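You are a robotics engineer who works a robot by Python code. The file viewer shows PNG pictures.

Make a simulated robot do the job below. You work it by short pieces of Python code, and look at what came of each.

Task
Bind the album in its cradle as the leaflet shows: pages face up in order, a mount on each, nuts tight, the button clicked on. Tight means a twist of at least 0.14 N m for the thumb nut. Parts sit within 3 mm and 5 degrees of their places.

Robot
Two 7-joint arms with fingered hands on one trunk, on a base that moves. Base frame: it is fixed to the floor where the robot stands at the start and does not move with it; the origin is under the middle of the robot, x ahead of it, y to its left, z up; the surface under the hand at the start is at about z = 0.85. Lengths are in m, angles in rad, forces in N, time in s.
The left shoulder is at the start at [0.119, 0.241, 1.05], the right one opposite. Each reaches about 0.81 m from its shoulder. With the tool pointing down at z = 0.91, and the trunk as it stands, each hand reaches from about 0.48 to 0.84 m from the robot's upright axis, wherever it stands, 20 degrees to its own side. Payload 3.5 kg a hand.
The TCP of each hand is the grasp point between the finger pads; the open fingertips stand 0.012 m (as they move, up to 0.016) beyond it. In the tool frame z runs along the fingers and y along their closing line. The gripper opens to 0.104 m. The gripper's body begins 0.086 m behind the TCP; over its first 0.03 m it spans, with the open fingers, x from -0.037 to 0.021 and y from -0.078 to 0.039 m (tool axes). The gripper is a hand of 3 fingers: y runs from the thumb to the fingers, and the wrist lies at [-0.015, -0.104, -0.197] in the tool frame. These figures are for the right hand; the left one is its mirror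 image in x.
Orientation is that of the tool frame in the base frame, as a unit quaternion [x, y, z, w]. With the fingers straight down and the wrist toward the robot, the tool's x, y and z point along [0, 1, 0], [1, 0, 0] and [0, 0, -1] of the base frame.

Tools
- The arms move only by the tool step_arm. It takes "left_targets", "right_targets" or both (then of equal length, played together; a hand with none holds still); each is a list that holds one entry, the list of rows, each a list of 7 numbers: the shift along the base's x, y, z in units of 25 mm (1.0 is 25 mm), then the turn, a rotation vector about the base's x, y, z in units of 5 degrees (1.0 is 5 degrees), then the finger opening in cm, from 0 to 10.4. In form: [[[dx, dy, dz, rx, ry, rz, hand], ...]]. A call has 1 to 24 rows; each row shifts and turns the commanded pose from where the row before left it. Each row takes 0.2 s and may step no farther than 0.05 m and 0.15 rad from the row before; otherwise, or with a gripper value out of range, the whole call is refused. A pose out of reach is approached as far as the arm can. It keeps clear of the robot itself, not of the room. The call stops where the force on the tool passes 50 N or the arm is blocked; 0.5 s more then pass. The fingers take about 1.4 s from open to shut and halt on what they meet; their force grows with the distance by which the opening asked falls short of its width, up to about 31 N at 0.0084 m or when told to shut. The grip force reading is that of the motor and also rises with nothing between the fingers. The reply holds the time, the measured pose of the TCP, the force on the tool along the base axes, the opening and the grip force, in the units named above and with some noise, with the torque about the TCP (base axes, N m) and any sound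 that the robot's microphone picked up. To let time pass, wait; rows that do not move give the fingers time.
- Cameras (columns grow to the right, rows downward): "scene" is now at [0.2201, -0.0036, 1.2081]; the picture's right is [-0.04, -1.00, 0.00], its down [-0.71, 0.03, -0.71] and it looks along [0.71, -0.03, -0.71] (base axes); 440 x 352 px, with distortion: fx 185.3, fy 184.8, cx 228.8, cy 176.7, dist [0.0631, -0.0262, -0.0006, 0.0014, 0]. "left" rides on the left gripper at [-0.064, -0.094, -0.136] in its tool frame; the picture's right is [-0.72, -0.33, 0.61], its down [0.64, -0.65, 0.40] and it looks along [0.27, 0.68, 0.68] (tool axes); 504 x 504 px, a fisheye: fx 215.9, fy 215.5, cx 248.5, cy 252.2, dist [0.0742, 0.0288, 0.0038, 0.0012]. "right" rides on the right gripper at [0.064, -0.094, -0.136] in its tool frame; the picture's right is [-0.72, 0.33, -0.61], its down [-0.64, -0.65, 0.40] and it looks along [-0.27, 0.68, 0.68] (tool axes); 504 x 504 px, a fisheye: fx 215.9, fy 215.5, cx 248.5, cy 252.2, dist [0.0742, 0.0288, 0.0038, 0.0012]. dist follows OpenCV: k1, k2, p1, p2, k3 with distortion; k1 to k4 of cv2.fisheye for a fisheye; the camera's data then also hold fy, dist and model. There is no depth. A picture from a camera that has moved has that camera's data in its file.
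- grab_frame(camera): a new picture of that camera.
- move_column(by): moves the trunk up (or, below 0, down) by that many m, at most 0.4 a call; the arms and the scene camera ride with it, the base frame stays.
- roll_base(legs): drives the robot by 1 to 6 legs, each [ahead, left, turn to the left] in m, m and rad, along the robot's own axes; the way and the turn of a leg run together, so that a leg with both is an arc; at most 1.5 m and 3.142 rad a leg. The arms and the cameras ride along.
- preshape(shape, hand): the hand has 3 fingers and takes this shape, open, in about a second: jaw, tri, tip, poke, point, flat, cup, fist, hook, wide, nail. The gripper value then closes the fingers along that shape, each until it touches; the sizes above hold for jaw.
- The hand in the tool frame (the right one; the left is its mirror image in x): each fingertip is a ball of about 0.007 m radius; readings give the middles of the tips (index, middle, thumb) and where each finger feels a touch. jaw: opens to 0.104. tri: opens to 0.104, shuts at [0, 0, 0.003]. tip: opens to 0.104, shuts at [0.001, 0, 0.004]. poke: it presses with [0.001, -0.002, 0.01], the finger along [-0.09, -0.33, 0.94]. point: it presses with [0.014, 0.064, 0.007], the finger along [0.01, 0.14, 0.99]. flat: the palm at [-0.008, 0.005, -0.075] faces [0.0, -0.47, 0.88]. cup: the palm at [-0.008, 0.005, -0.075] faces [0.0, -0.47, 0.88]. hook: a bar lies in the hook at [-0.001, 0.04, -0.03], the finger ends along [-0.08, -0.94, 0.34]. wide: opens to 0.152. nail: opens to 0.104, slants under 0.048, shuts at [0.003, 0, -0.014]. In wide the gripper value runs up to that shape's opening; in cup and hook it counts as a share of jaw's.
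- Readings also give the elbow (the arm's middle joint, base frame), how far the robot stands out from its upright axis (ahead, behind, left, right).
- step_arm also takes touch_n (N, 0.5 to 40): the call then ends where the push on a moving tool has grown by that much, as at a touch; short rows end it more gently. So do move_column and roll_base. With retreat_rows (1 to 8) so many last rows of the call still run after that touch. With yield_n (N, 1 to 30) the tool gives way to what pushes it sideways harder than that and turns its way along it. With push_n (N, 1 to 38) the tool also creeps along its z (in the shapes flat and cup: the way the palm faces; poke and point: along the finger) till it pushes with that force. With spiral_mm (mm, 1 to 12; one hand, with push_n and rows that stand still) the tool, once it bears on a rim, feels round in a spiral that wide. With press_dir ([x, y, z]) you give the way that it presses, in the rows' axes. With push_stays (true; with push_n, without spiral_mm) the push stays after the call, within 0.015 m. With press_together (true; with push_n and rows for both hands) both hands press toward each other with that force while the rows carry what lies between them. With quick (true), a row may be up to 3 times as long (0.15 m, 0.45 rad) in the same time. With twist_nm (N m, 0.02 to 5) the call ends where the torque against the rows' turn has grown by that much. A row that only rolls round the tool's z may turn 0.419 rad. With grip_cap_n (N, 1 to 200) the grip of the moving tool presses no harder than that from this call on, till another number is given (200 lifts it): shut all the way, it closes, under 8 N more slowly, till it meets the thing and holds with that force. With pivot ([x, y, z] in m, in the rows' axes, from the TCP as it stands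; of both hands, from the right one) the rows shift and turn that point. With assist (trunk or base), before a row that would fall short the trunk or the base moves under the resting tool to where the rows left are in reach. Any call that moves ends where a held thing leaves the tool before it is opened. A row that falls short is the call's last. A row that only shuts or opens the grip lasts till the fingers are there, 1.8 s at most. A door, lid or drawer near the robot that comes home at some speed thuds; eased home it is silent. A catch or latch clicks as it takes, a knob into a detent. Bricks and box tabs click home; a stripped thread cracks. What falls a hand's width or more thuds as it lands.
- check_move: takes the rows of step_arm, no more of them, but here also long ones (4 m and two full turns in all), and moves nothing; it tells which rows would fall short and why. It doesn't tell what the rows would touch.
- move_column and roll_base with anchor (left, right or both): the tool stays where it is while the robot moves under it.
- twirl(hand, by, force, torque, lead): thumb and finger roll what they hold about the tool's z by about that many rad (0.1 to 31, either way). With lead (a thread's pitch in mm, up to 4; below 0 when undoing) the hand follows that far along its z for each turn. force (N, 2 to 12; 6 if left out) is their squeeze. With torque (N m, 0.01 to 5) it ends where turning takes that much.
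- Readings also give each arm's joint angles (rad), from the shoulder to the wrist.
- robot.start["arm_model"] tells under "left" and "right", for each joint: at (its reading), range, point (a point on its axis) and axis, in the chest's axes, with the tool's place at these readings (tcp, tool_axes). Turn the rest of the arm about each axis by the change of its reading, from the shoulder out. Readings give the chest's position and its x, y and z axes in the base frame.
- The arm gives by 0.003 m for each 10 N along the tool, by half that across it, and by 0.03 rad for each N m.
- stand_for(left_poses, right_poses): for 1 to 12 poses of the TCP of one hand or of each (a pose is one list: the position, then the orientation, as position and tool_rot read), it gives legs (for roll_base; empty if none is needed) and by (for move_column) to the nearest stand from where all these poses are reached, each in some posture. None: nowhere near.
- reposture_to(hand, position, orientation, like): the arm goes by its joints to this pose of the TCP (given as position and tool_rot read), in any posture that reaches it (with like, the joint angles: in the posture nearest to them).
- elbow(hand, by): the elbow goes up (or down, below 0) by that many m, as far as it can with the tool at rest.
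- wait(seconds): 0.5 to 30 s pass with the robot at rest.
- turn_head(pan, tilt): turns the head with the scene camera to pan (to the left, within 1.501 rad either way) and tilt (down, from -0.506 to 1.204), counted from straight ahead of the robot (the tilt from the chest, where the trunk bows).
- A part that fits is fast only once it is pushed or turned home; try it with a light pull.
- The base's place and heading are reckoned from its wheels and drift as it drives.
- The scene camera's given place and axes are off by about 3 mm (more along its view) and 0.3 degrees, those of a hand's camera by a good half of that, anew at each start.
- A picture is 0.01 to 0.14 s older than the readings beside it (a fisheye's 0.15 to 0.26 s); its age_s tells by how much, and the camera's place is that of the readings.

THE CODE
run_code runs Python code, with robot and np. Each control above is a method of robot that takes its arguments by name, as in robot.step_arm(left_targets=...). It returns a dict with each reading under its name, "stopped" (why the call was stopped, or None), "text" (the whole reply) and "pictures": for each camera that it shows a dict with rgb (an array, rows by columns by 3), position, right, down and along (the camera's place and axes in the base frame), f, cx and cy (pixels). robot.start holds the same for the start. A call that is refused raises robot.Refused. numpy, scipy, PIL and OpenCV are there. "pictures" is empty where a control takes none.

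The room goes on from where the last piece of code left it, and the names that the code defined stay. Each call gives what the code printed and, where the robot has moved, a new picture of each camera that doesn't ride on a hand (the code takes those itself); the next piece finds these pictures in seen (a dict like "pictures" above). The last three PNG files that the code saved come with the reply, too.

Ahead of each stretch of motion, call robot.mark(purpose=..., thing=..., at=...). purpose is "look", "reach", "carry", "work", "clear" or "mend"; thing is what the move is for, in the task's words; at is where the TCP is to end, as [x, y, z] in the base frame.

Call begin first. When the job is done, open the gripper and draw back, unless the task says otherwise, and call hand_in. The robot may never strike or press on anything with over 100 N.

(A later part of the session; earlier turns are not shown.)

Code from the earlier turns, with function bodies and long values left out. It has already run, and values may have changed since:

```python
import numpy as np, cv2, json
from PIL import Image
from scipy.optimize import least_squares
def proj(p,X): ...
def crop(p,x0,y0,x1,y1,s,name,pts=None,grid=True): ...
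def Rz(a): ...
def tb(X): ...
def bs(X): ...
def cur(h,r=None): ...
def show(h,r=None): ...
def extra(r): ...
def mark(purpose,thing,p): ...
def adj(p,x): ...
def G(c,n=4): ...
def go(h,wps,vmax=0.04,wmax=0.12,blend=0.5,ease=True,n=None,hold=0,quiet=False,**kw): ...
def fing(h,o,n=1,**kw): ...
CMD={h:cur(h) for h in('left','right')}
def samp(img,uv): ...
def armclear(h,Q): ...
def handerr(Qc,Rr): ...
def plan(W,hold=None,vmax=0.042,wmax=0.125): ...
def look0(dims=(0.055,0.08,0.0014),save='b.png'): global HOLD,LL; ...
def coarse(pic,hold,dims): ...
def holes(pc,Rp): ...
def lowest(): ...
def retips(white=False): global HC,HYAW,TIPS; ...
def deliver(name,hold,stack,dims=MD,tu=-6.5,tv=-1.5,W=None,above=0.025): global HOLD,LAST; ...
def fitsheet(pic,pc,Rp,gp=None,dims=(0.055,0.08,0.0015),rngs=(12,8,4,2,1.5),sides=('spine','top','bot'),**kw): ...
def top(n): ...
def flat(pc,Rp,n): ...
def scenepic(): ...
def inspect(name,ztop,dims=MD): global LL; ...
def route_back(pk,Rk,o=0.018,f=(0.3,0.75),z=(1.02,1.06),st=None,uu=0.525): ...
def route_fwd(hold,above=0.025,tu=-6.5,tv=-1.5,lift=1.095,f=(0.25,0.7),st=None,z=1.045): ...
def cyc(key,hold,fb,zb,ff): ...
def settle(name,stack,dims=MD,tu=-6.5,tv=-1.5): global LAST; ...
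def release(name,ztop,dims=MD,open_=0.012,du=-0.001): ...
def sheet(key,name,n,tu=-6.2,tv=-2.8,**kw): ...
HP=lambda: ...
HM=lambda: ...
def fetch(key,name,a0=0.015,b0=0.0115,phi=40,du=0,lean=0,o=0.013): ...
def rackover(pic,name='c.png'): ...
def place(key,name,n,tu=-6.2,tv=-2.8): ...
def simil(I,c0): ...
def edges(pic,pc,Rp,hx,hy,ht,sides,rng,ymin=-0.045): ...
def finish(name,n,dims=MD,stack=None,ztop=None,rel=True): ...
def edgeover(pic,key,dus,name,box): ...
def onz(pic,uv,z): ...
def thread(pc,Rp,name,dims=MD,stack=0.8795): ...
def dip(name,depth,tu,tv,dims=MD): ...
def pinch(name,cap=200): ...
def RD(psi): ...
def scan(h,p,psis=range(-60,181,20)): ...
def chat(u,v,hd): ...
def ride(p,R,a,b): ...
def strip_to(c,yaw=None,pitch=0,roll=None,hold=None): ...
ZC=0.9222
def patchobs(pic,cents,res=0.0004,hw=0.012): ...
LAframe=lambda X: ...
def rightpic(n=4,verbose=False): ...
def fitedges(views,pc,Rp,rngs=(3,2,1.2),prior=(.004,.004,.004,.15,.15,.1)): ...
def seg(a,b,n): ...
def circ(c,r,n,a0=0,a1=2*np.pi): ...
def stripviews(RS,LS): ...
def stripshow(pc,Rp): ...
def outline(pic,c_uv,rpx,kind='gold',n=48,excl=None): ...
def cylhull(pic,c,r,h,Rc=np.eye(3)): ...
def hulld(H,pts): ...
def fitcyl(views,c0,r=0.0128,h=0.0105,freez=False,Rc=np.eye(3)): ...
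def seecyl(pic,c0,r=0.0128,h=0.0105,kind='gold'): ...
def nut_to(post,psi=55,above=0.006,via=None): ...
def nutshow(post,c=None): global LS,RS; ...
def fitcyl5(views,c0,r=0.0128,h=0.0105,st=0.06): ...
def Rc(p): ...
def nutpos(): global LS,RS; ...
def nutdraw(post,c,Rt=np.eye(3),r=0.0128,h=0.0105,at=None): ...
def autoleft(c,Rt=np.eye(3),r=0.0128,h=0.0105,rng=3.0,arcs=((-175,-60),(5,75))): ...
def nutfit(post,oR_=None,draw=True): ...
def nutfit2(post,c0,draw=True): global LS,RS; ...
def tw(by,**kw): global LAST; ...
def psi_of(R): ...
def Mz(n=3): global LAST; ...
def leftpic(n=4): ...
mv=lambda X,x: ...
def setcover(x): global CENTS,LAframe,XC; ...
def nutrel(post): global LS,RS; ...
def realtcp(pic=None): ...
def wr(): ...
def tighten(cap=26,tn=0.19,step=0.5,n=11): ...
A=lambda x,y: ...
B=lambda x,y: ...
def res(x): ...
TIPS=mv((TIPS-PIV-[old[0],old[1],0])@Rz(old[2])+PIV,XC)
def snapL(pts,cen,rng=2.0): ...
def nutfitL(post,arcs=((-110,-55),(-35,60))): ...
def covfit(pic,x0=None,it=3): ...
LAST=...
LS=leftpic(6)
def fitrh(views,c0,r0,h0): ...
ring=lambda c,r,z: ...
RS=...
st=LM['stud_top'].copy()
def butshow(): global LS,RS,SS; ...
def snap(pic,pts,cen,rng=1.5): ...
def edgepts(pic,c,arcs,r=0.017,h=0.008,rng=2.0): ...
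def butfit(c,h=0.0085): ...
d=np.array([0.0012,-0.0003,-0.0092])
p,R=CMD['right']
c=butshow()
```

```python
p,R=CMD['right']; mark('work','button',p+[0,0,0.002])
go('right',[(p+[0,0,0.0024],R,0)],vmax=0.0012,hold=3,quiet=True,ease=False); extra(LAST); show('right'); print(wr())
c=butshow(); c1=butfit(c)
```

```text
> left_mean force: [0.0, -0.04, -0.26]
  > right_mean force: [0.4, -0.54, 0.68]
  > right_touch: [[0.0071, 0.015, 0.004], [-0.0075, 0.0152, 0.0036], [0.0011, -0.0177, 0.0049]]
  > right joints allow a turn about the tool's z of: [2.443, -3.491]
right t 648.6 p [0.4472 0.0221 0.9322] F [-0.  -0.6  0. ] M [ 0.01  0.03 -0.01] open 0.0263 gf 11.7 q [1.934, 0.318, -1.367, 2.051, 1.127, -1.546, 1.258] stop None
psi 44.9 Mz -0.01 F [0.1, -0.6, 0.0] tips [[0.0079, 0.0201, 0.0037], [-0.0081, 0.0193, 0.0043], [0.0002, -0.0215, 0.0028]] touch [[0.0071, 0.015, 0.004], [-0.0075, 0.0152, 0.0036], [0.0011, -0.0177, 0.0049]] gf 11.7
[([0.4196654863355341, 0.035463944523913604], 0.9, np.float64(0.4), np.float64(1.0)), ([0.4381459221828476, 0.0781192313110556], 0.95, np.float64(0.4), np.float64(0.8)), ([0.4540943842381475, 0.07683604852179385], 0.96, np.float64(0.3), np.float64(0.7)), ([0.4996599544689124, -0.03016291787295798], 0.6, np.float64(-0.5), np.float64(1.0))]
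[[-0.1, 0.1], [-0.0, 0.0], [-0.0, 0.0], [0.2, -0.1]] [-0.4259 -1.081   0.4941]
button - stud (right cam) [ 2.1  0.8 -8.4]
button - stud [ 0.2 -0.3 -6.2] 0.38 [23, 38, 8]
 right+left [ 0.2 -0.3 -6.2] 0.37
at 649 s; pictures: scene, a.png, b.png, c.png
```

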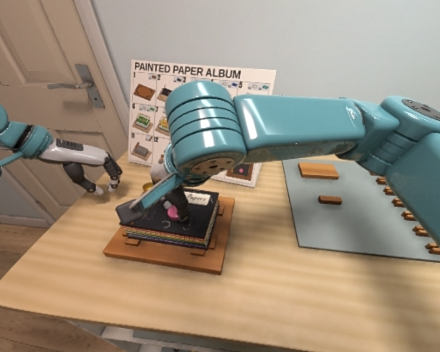

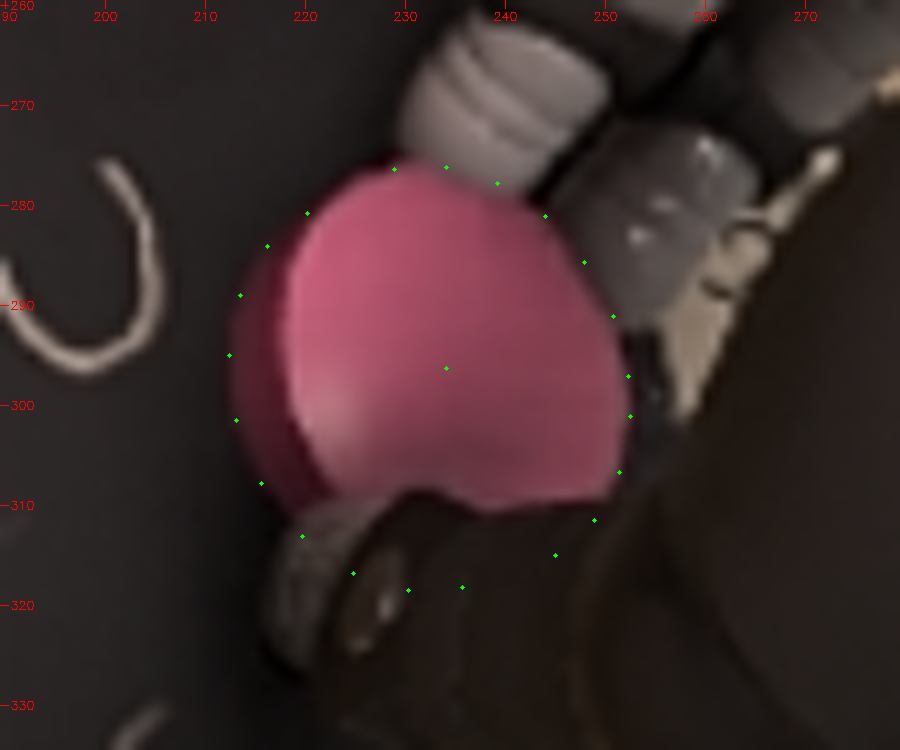

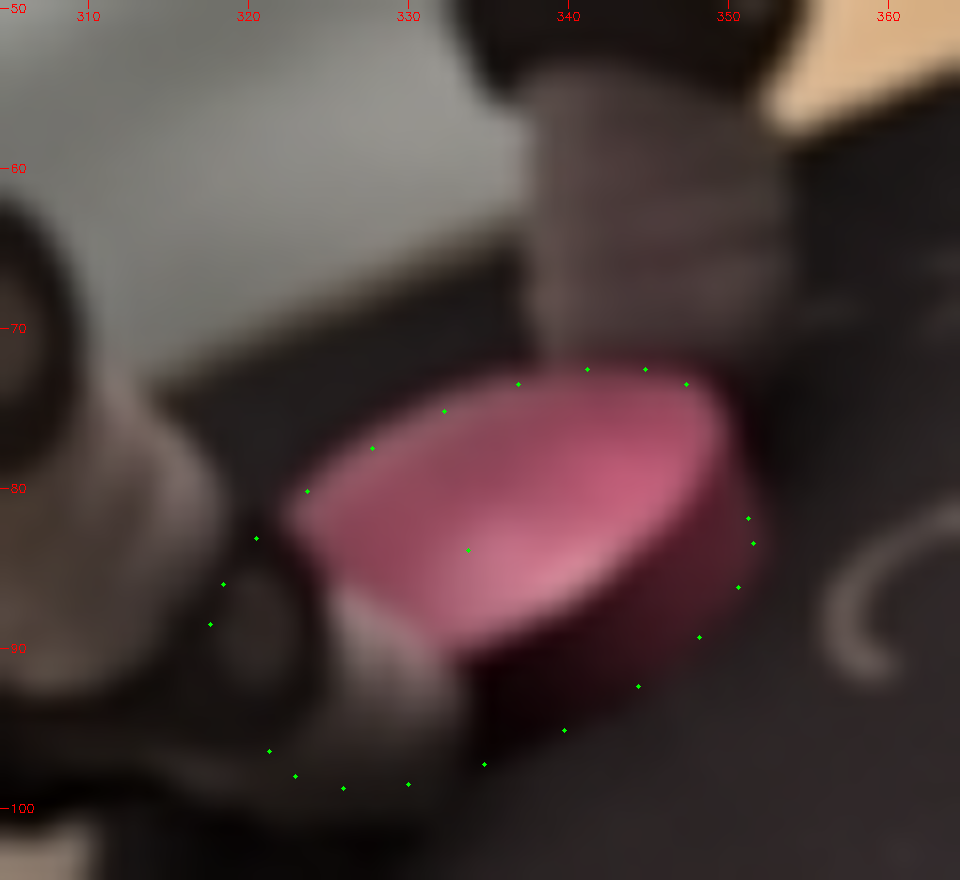

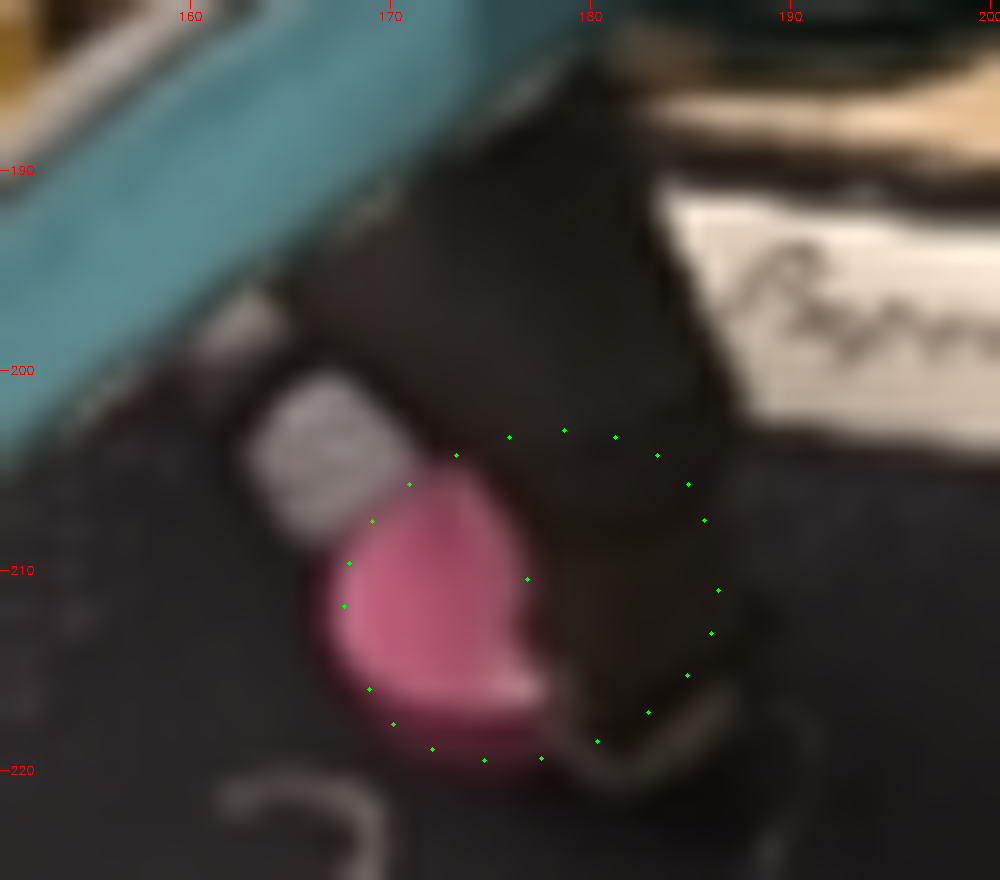

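```python
p,R=CMD['right']
go('right',[(p+[0,0,0.0016],R,0)],vmax=0.001,hold=3,quiet=True,ease=False); extra(LAST); show('right'); print(wr())
c=butshow(); c1=butfit(c)
crop(LS,250,40,460,250,5,'b.png'); crop(RS,120,180,340,440,4,'a.png'); crop(SS,95,170,245,285,7,'c.png')
```

```text
> left_mean force: [-0.21, 0.49, -0.01]
  > right_mean force: [0.23, -0.87, -0.68]
  > right_touch: [[0.0073, 0.0151, 0.0038], [-0.0076, 0.0153, 0.0044], [0.0009, -0.0174, 0.004]]
  > right joints allow a turn about the tool's z of: [2.443, -3.491]
right t 649.7 p [0.4487 0.0219 0.9359] F [ 0.7 -0.3 -0.2] M [-0.02 -0.01  0.  ] open 0.0263 gf 11.9 q [1.936, 0.316, -1.363, 2.049, 1.131, -1.548, 1.257] stop None
psi 44.9 Mz 0.00 F [0.7, -0.1, -0.2] tips [[0.0079, 0.0201, 0.0037], [-0.0081, 0.0193, 0.0043], [0.0002, -0.0215, 0.0028]] touch [[0.0073, 0.0151, 0.0038], [-0.0076, 0.0153, 0.0044], [0.0009, -0.0174, 0.004]] gf 11.9
[([0.4196654863355341, 0.035463944523913604], 0.89, np.float64(-1.6), np.float64(0.5)), ([0.4381459221828476, 0.0781192313110556], 0.96, np.float64(-1.7), np.float64(-0.1)), ([0.4540943842381475, 0.07683604852179385], 0.96, np.float64(-1.7), np.float64(-0.3)), ([0.4747404825075062, -0.0281579447647365], 0.55, np.float64(-1.1), np.float64(-0.5)), ([0.4996599544689124, -0.03016291787295798], 0.62, np.float64(-1.7), np.float64(-0.6))]
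[[0.1, 0.8], [0.0, -0.1], [0.1, -0.2], [-0.4, 0.0], [0.1, -0.2]] [ 1.8054  0.4919 -0.5125]
button - stud (right cam) [ 2.2  1.2 -8.4]
button - stud [-0.5 -0.2 -4.9] 0.32 [23, 36, 8]
 right+left [-0.5 -0.2 -5. ] 0.3
at 650 s; pictures: scene, b.png, a.png, c.png
```

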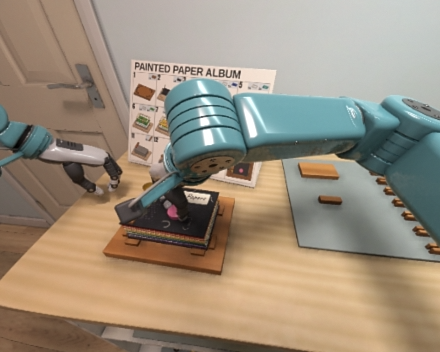

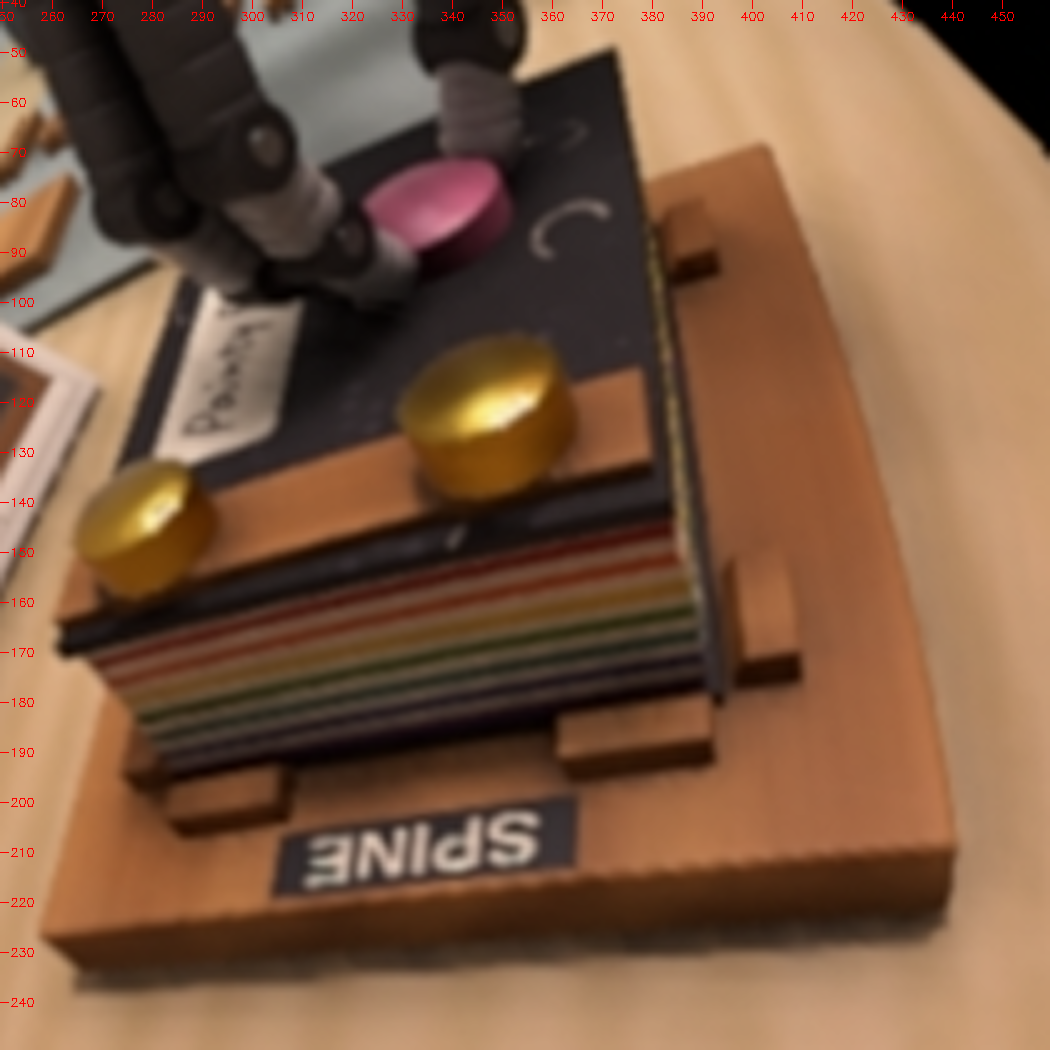

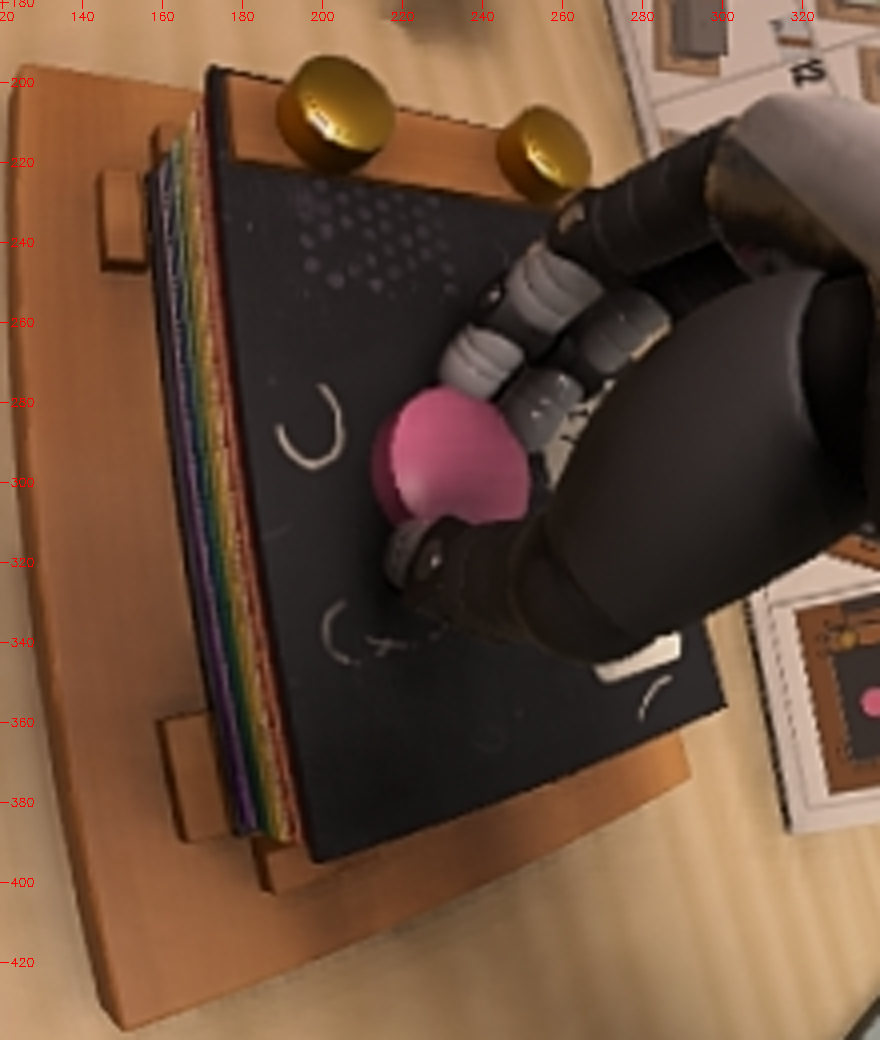

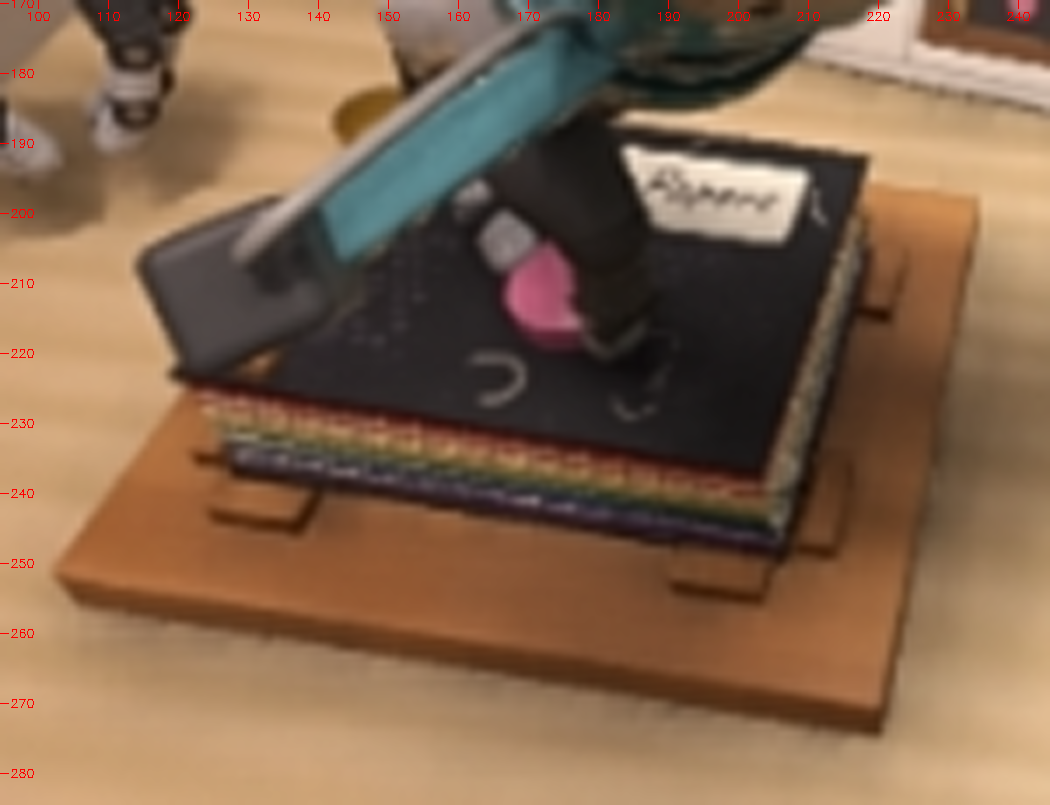

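```python
Rq=G('right',10); SS=G('scene',10); LS=leftpic(10)
crop(Rq,115,185,235,275,9,'a.png'); crop(Rq,135,340,255,445,9,'b.png'); crop(Rq,250,325,320,395,12,'c.png')
```

```text
at 650 s; pictures: a.png, b.png, c.png
```

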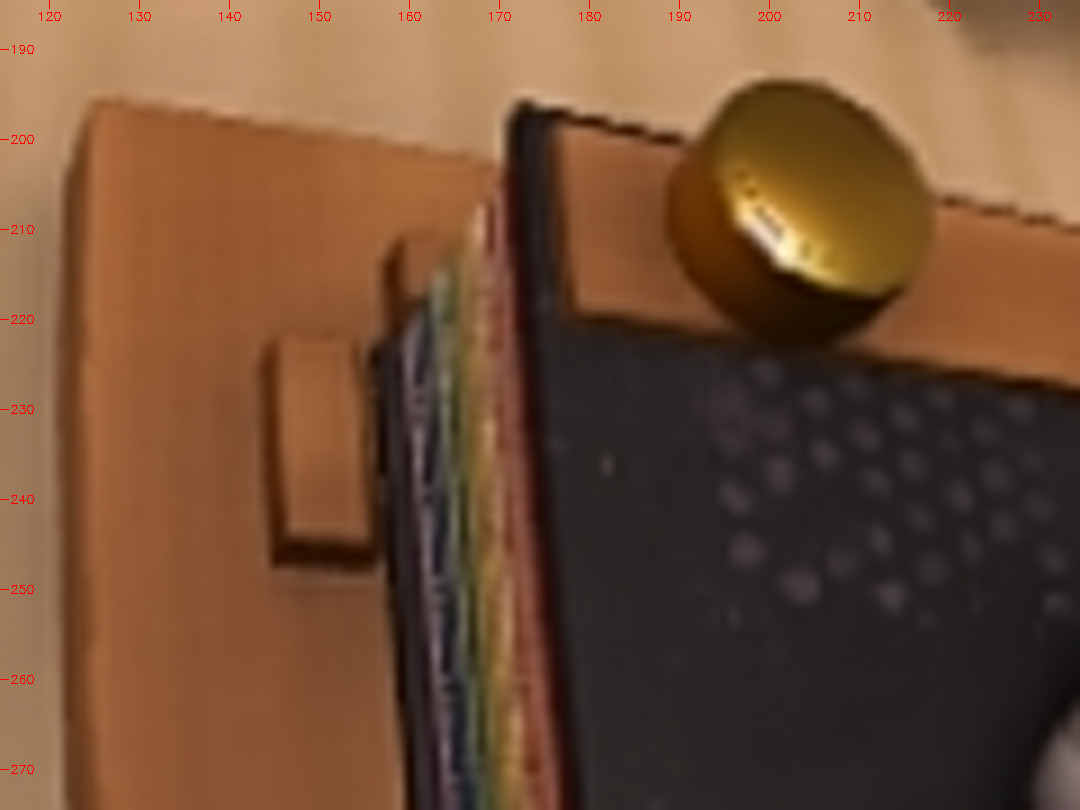

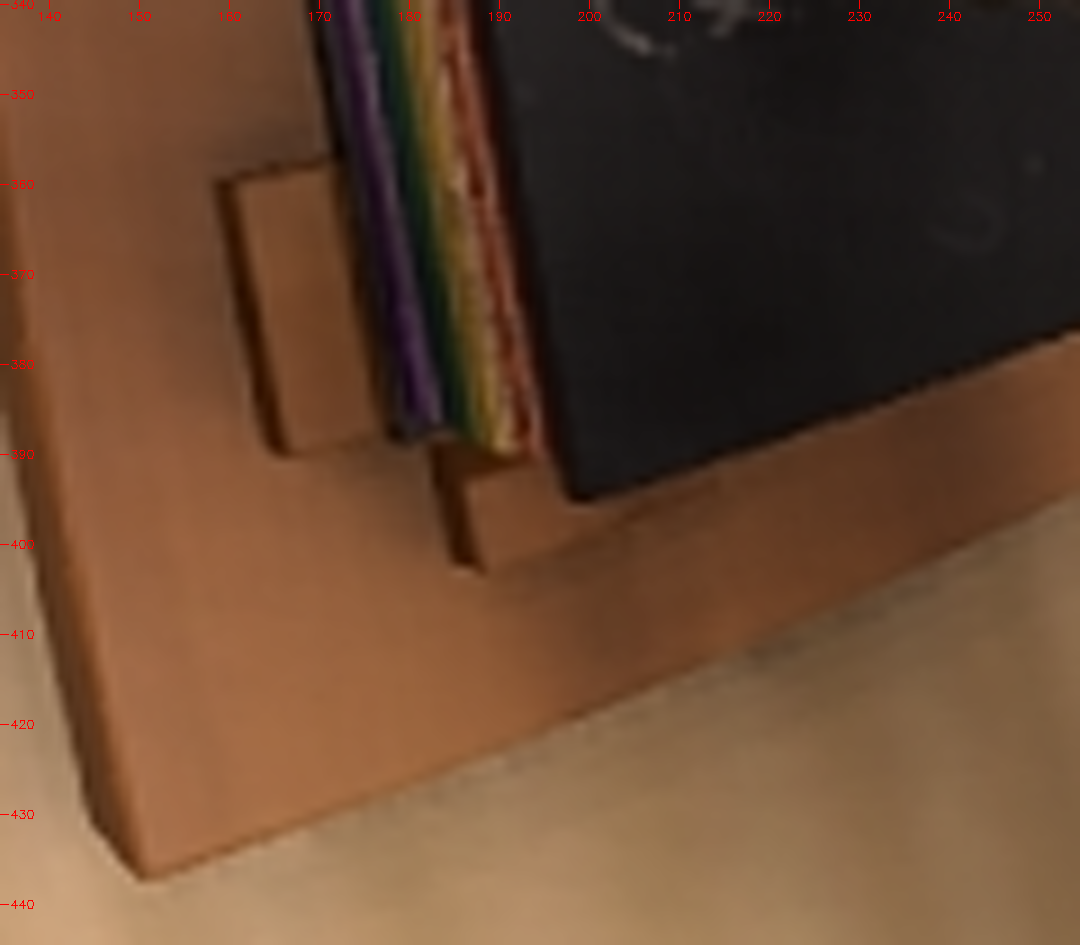

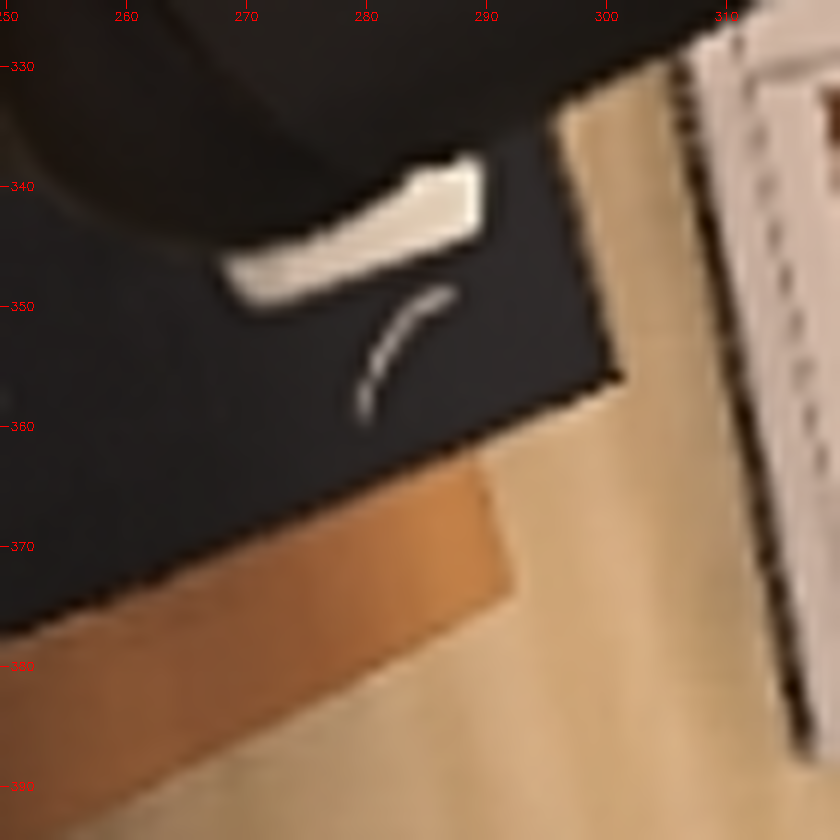

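```python
CRC=np.array([0.4531,0.04095,0]); crl={'fl':(0.089,0.1142),'fr':(0.089,-0.1142),'nl':(-0.089,0.1142),'nr':(-0.089,-0.1142)}
cvl={'fl':(0.0566,0.081),'fr':(0.0566,-0.081),'nl':(-0.0566,0.081),'nr':(-0.0566,-0.081)}
def albumfit(obs,pics,lift0=0.0,lsig=0.002):
    def P(x,k):
        if k[:2]=='cr': return np.r_[x[:2],0.8715]+Rz(x[2])@np.r_[crl[k[3:]],0]
        q=np.array(cvl[k[3:]]); return np.r_[x[:2],ZC+x[6]*(0.072-q[1])/0.153]+Rz(x[2])@(np.r_[x[3:5],0]+Rz(x[5])@np.r_[q,0])
    def res(x):
        out=[]
        for i,(pic,ob) in enumerate(zip(pics,obs)):
            a=x[7+6*i:13+6*i]; Q=adj(pic,a); out+=[((proj(Q,bs(np.array([P(x,k) for k in ob])))-np.array(list(ob.values())))/0.5).ravel(),a[:3]/0.002,a[3:]/0.004]
        return np.concatenate(out+[[(x[6]-lift0)/lsig]])
    x0=np.r_[0.464,0.034,-0.05,0,0,0,lift0,np.zeros(6*len(pics))]; s=least_squares(res,x0,x_scale=1e-3,loss='soft_l1'); x=s.x
    sd=np.sqrt(np.diag(np.linalg.inv(s.jac.T@s.jac)))
    print('cradle moved mm',np.round((x[:2]-CRC[:2])*1e3,1),'deg',round(np.degrees(x[2]),2),'| cover on cradle mm',np.round(x[3:5]*1e3,2),'+-',np.round(sd[3:5]*1e3,2),'deg',round(np.degrees(x[5]),2),'lift',round(x[6]*1e3,1)); print(np.round(s.fun*0.5,1))
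    return x,[adj(p,x[7+6*i:13+6*i]) for i,p in enumerate(pics)]
obs=[{'cr_nl':(125.2,195.3),'cr_nr':(150.6,437.7),'cr_fr':(292.5,373.8),'cv_nl':(172.8,195.6),'cv_nr':(199.5,395.5),'cv_fr':(301.5,356.2)},
     {'cr_fl':(257.7,226.8),'cr_nl':(441,208.5),'cr_nr':(403,68),'cv_nr':(372.5,49),'cv_fl':(260.5,165)},
     {'cr_nl':(102.3,251.7),'cr_nr':(221,270.5),'cr_fr':(234,198),'cv_fr':(218.5,191.7),'cv_nl':(118.7,223)}]
xa,Qs=albumfit(obs,[Rq,LS,SS],0.002)
def box(x,z,hu=0.0566,hv=0.081,off=(0.0006,0.0006)): return np.array([np.r_[x[:2],z]+Rz(x[2])@np.array([a*hu+off[0],b*hv+off[1],0]) for a,b in((1,1),(1,-1),(-1,1),(-1,-1))])
pts=np.vstack([box(xa,z) for z in (0.8715,0.877,ZC)])
crop(Qs[0],115,185,235,275,9,'a.png',proj(Qs[0],bs(pts))); crop(Qs[0],135,340,255,445,9,'b.png',proj(Qs[0],bs(pts))); crop(Qs[1],250,40,420,210,6,'c.png',proj(Qs[1],bs(pts)))
for post in (0,1):
    c=np.r_[TIPS[post][:2],0.9272]; LSk=LS; V=[]
    for k in range(3):
        V=[(Qs[0],edgepts(Qs[0],c,((-180,180),),r=0.0128,h=0.0105,rng=3-k*0.7)),(Qs[1],edgepts(Qs[1],c,((-180,180),),r=0.0128,h=0.0105,rng=3-k*0.7))]; c,md,n=fitcyl(V,c,freez=True)
    print('nut',post,'on cradle mm',np.round(Rz(-xa[2])@(c-np.r_[xa[:2],0])*1e3,1),md)
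```

```text
cradle moved mm [ 9.3 -5.5] deg -3.02 | cover on cradle mm [-1.24 -0.73] +- [0.39 0.47] deg -1.77 lift 0.5
[-0.3 -0.2 -0.1  0.   0.3  0.1  0.2  0.3  0.1 -0.1 -0.2 -0.1  0.1 -0.   0.1 -0.   0.1  0.1 -0.1 -0.3 -0.1 -0.1 -0.3  0.1  0.3 -0.3  0.2  2.2  0.2
  0.1  0.2 -0.1 -0.1  0.1 -0.2  0.1 -0.4 -0.1  0.2 -0.3  0.2  0.2  0.3  0.   0.   0.1 -0.   0.1 -0.1 -0.  -0.4]
nut 0 on cradle mm [ 33.7  66.1 925.6] 0.36
nut 1 on cradle mm [-30.6  66.8 926.1] 0.38
at 650 s; pictures: a.png, b.png, c.png
```

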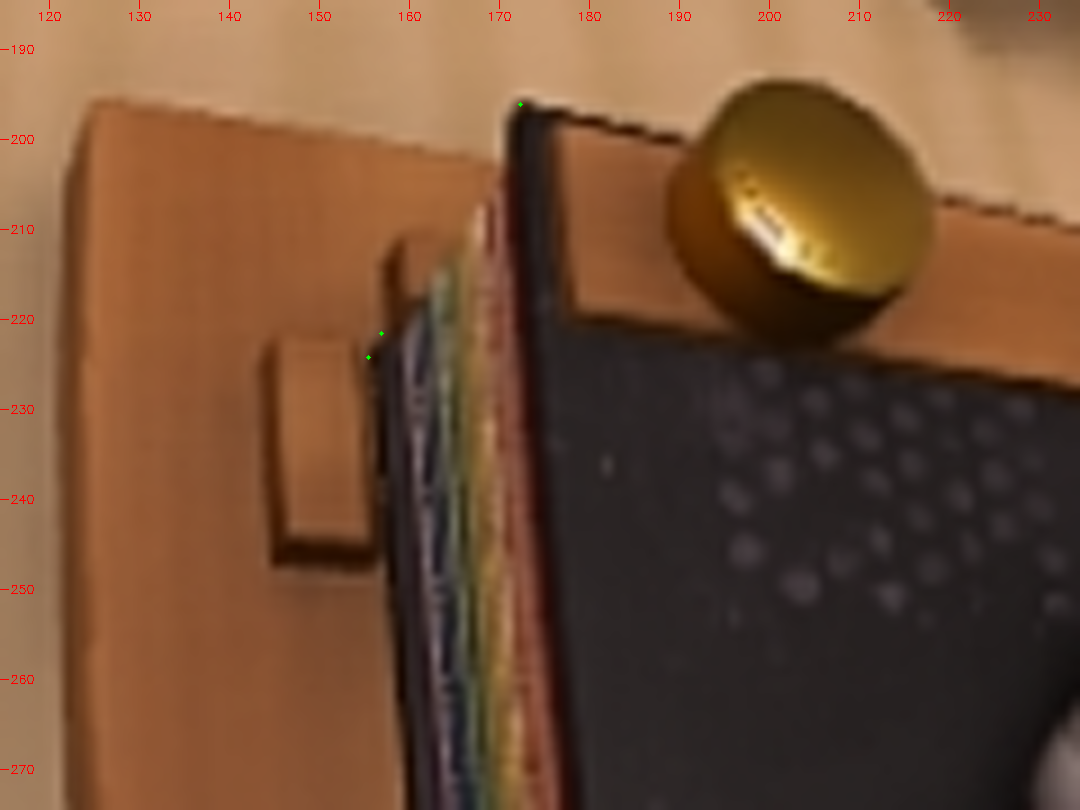

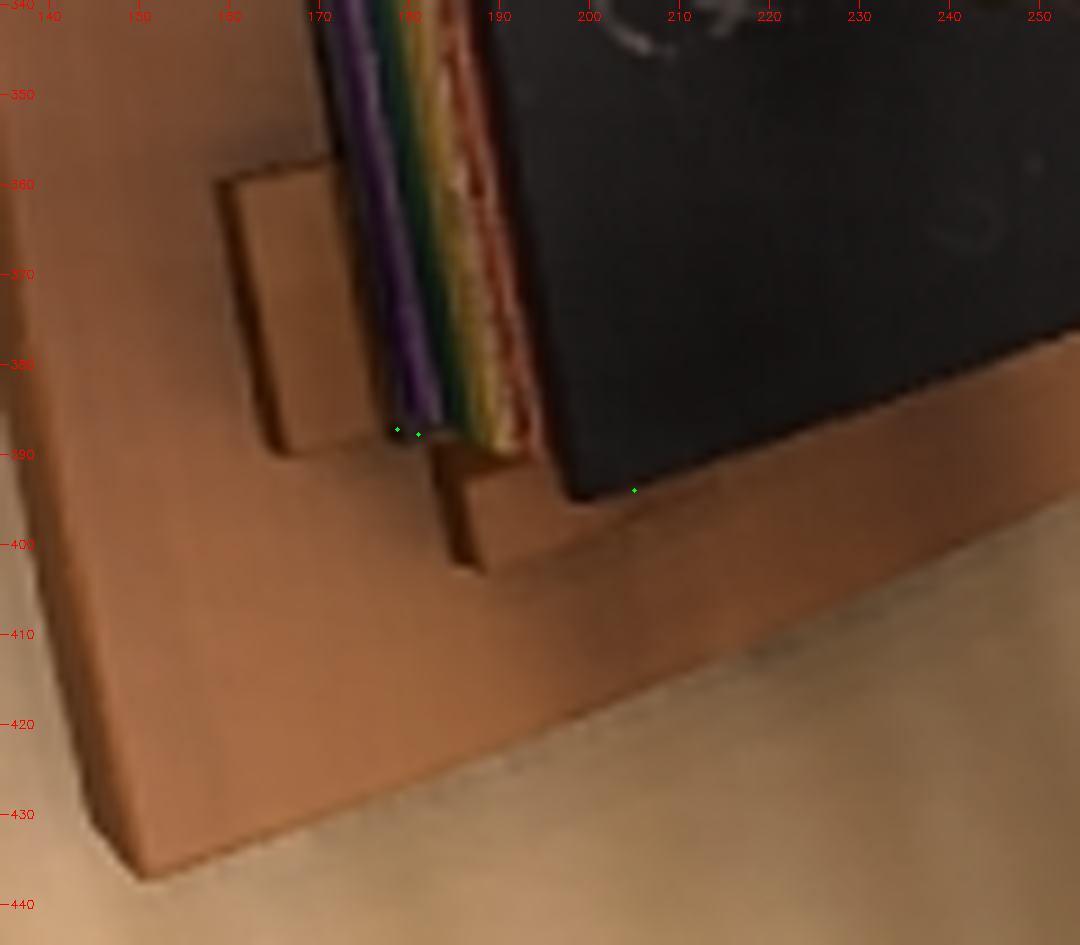

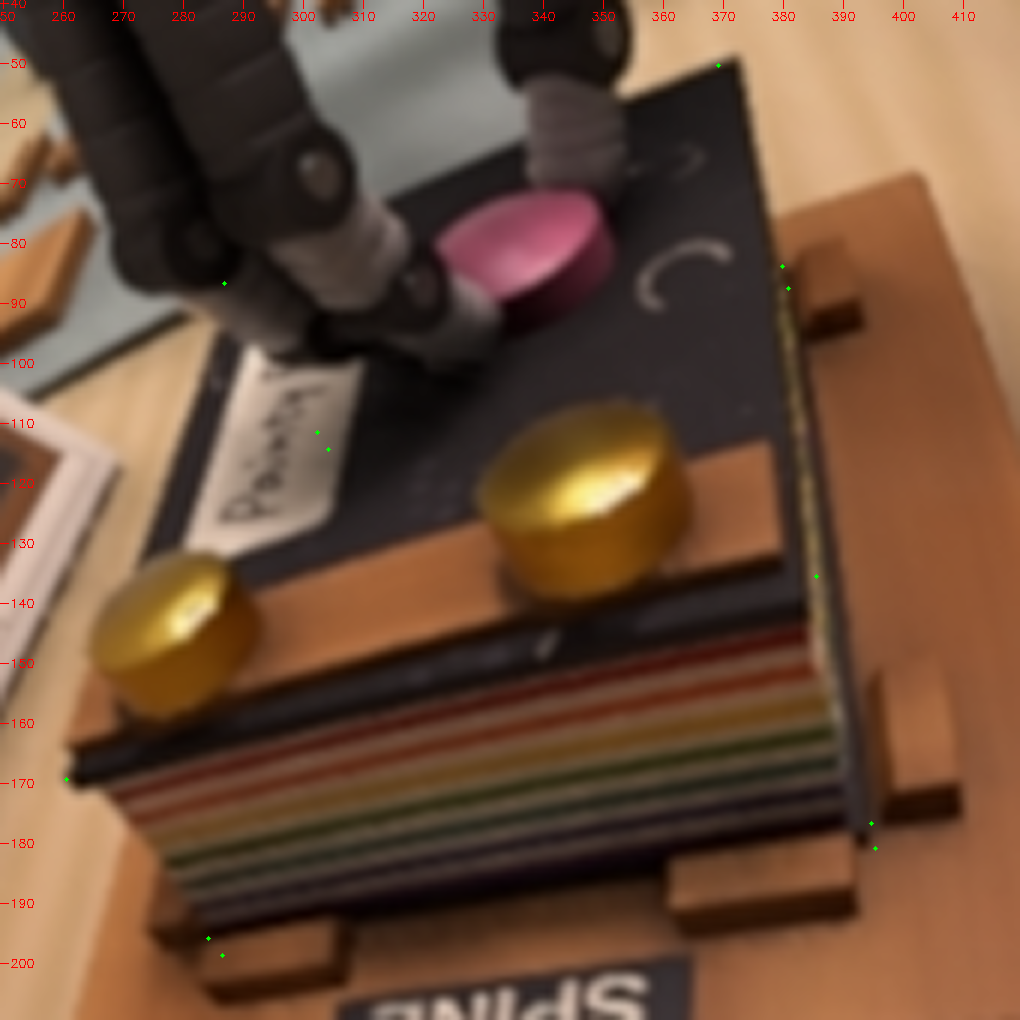

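```python
def cfr(x): return lambda X: bs(np.c_[np.tile(x[:2],(len(X),1)),np.zeros(len(X))]+X@Rz(x[2]).T)
def side(pic,x,name,u=-0.055,zs=(0.865,0.935),vs=(0.095,-0.095),rz=0.0001,rv_=0.0002,axis='u'):
    Z=np.arange(zs[1],zs[0],-rz); V=np.arange(vs[0],vs[1],-rv_*np.sign(vs[0]-vs[1])); VV,ZZ=np.meshgrid(V,Z)
    X=np.c_[np.full(VV.size,u),VV.ravel(),ZZ.ravel()] if axis=='u' else np.c_[VV.ravel(),np.full(VV.size,u),ZZ.ravel()]
    uv=proj(pic,cfr(x)(X)).reshape(len(Z),len(V),2).astype(np.float32)
    im=np.clip(cv2.remap(pic['rgbf'].astype(np.float32),uv[...,0],uv[...,1],cv2.INTER_CUBIC)*1.6,0,255).astype(np.uint8).copy()
    for z in np.arange(np.ceil(zs[0]*200)/200,zs[1],0.005):
        y=int(round((zs[1]-z)/rz)); cv2.line(im,(0,y),(10,y),(255,0,0),1); cv2.line(im,(im.shape[1]-10,y),(im.shape[1],y),(255,0,0),1); cv2.putText(im,'%.3f'%z,(12,y+4),0,.4,(255,255,255),1)
    for v in np.arange(-0.08,0.081,0.02):
        xx=int(round(abs(vs[0]-v)/rv_)); cv2.line(im,(xx,0),(xx,10),(255,0,0),1); cv2.putText(im,'%.2f'%v,(xx-15,22),0,.4,(255,255,255),1)
    Image.fromarray(im).save(name); return im
side(Qs[0],xa,'a.png',u=-0.054); side(Qs[2],xa,'b.png',u=-0.054); side(Qs[1],xa,'c.png',u=0.0795,vs=(0.07,-0.07),axis='v',rv_=0.00015)
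for Q in Qs: print(np.round(Rz(-xa[2])@(tb(Q['position'])-np.r_[xa[:2],0]),3))
```

```text
[-0.123 -0.041  1.069]
[-0.065  0.221  1.034]
[-0.232 -0.152  1.213]
at 650 s; pictures: a.png, b.png, c.png
```

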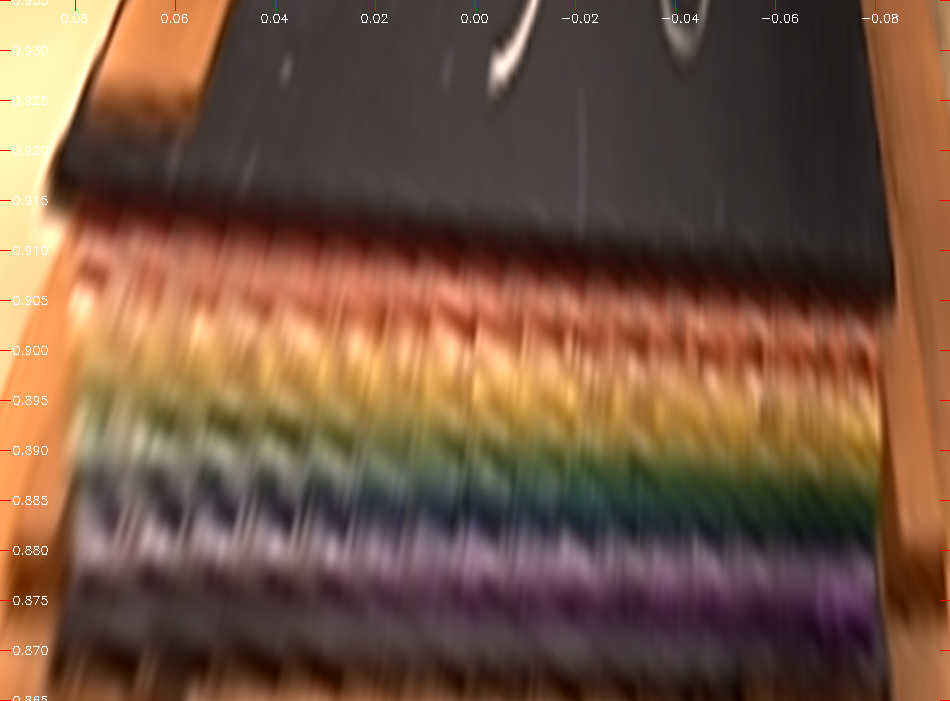

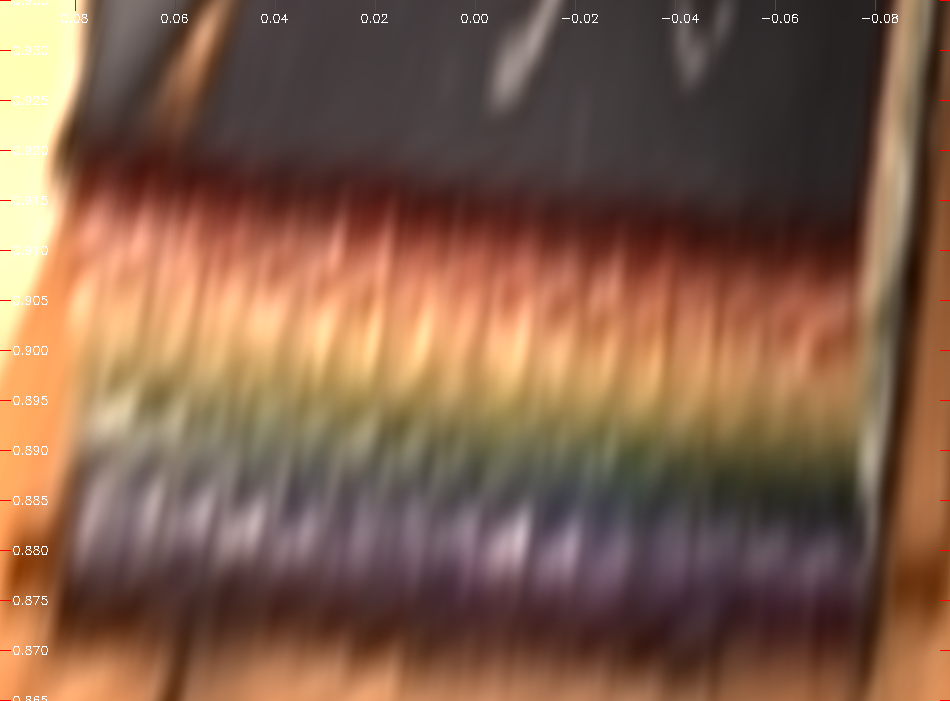

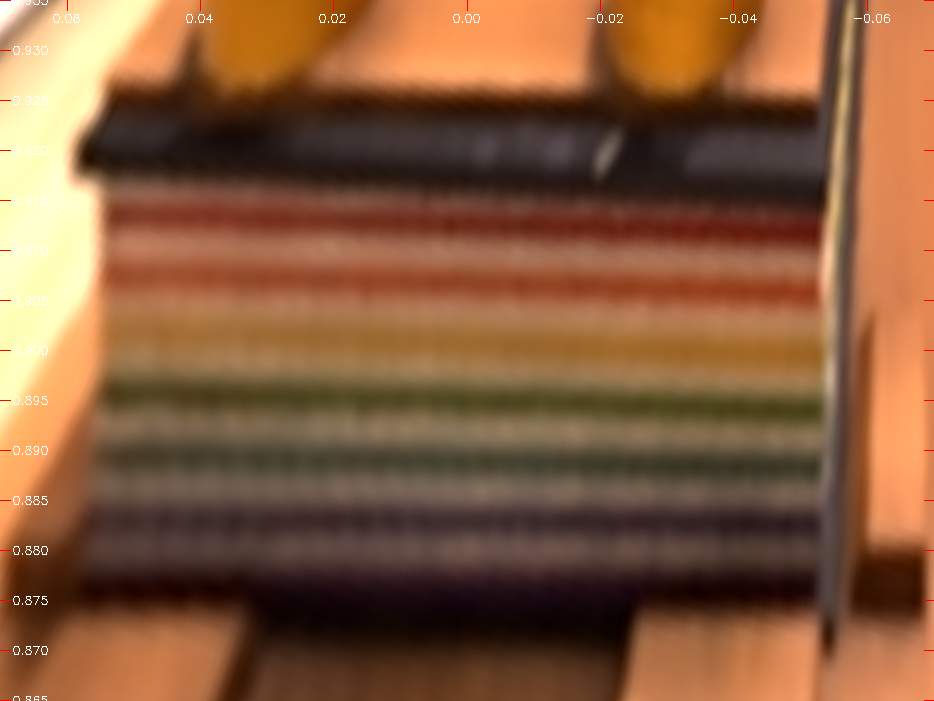

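```python
p,R=CMD['right']; mark('work','button',p+[0.002,0,-0.003])
go('right',[(p+[0.0018,0,0],R,0),(p+[0.002,0,-0.003],R,0)],vmax=0.0015,hold=2,quiet=True,ease=False,touch_n=4); extra(LAST); show('right'); print(wr())
Rq=G('right',10); SS=G('scene',10); LS=leftpic(10)
crop(Rq,115,185,235,275,9,'a.png'); crop(Rq,135,325,315,445,6,'b.png'); crop(LS,250,40,450,240,5,'c.png')
```

```text
> left_mean force: [-0.08, 0.21, -0.07]
  > right_mean force: [-0.15, -0.4, 1.86]
  > right_touch: [[0.007, 0.0154, 0.0035], [-0.0068, 0.0148, 0.0042], [0.0006, -0.0193, 0.0054]]
  > right joints allow a turn about the tool's z of: [2.443, -3.491]
right t 651.1 p [0.4507 0.0223 0.932 ] F [0.3 0.4 3.2] M [-0.06  0.06  0.02] open 0.0263 gf 11.6 q [1.932, 0.319, -1.365, 2.047, 1.126, -1.543, 1.251] stop None
psi 44.9 Mz 0.02 F [0.2, 0.5, 3.2] tips [[0.0079, 0.0201, 0.0037], [-0.0081, 0.0193, 0.0043], [0.0002, -0.0215, 0.0028]] touch [[0.007, 0.0154, 0.0035], [-0.0068, 0.0148, 0.0042], [0.0006, -0.0193, 0.0054]] gf 11.6
at 651 s; pictures: scene, a.png, b.png, c.png
```

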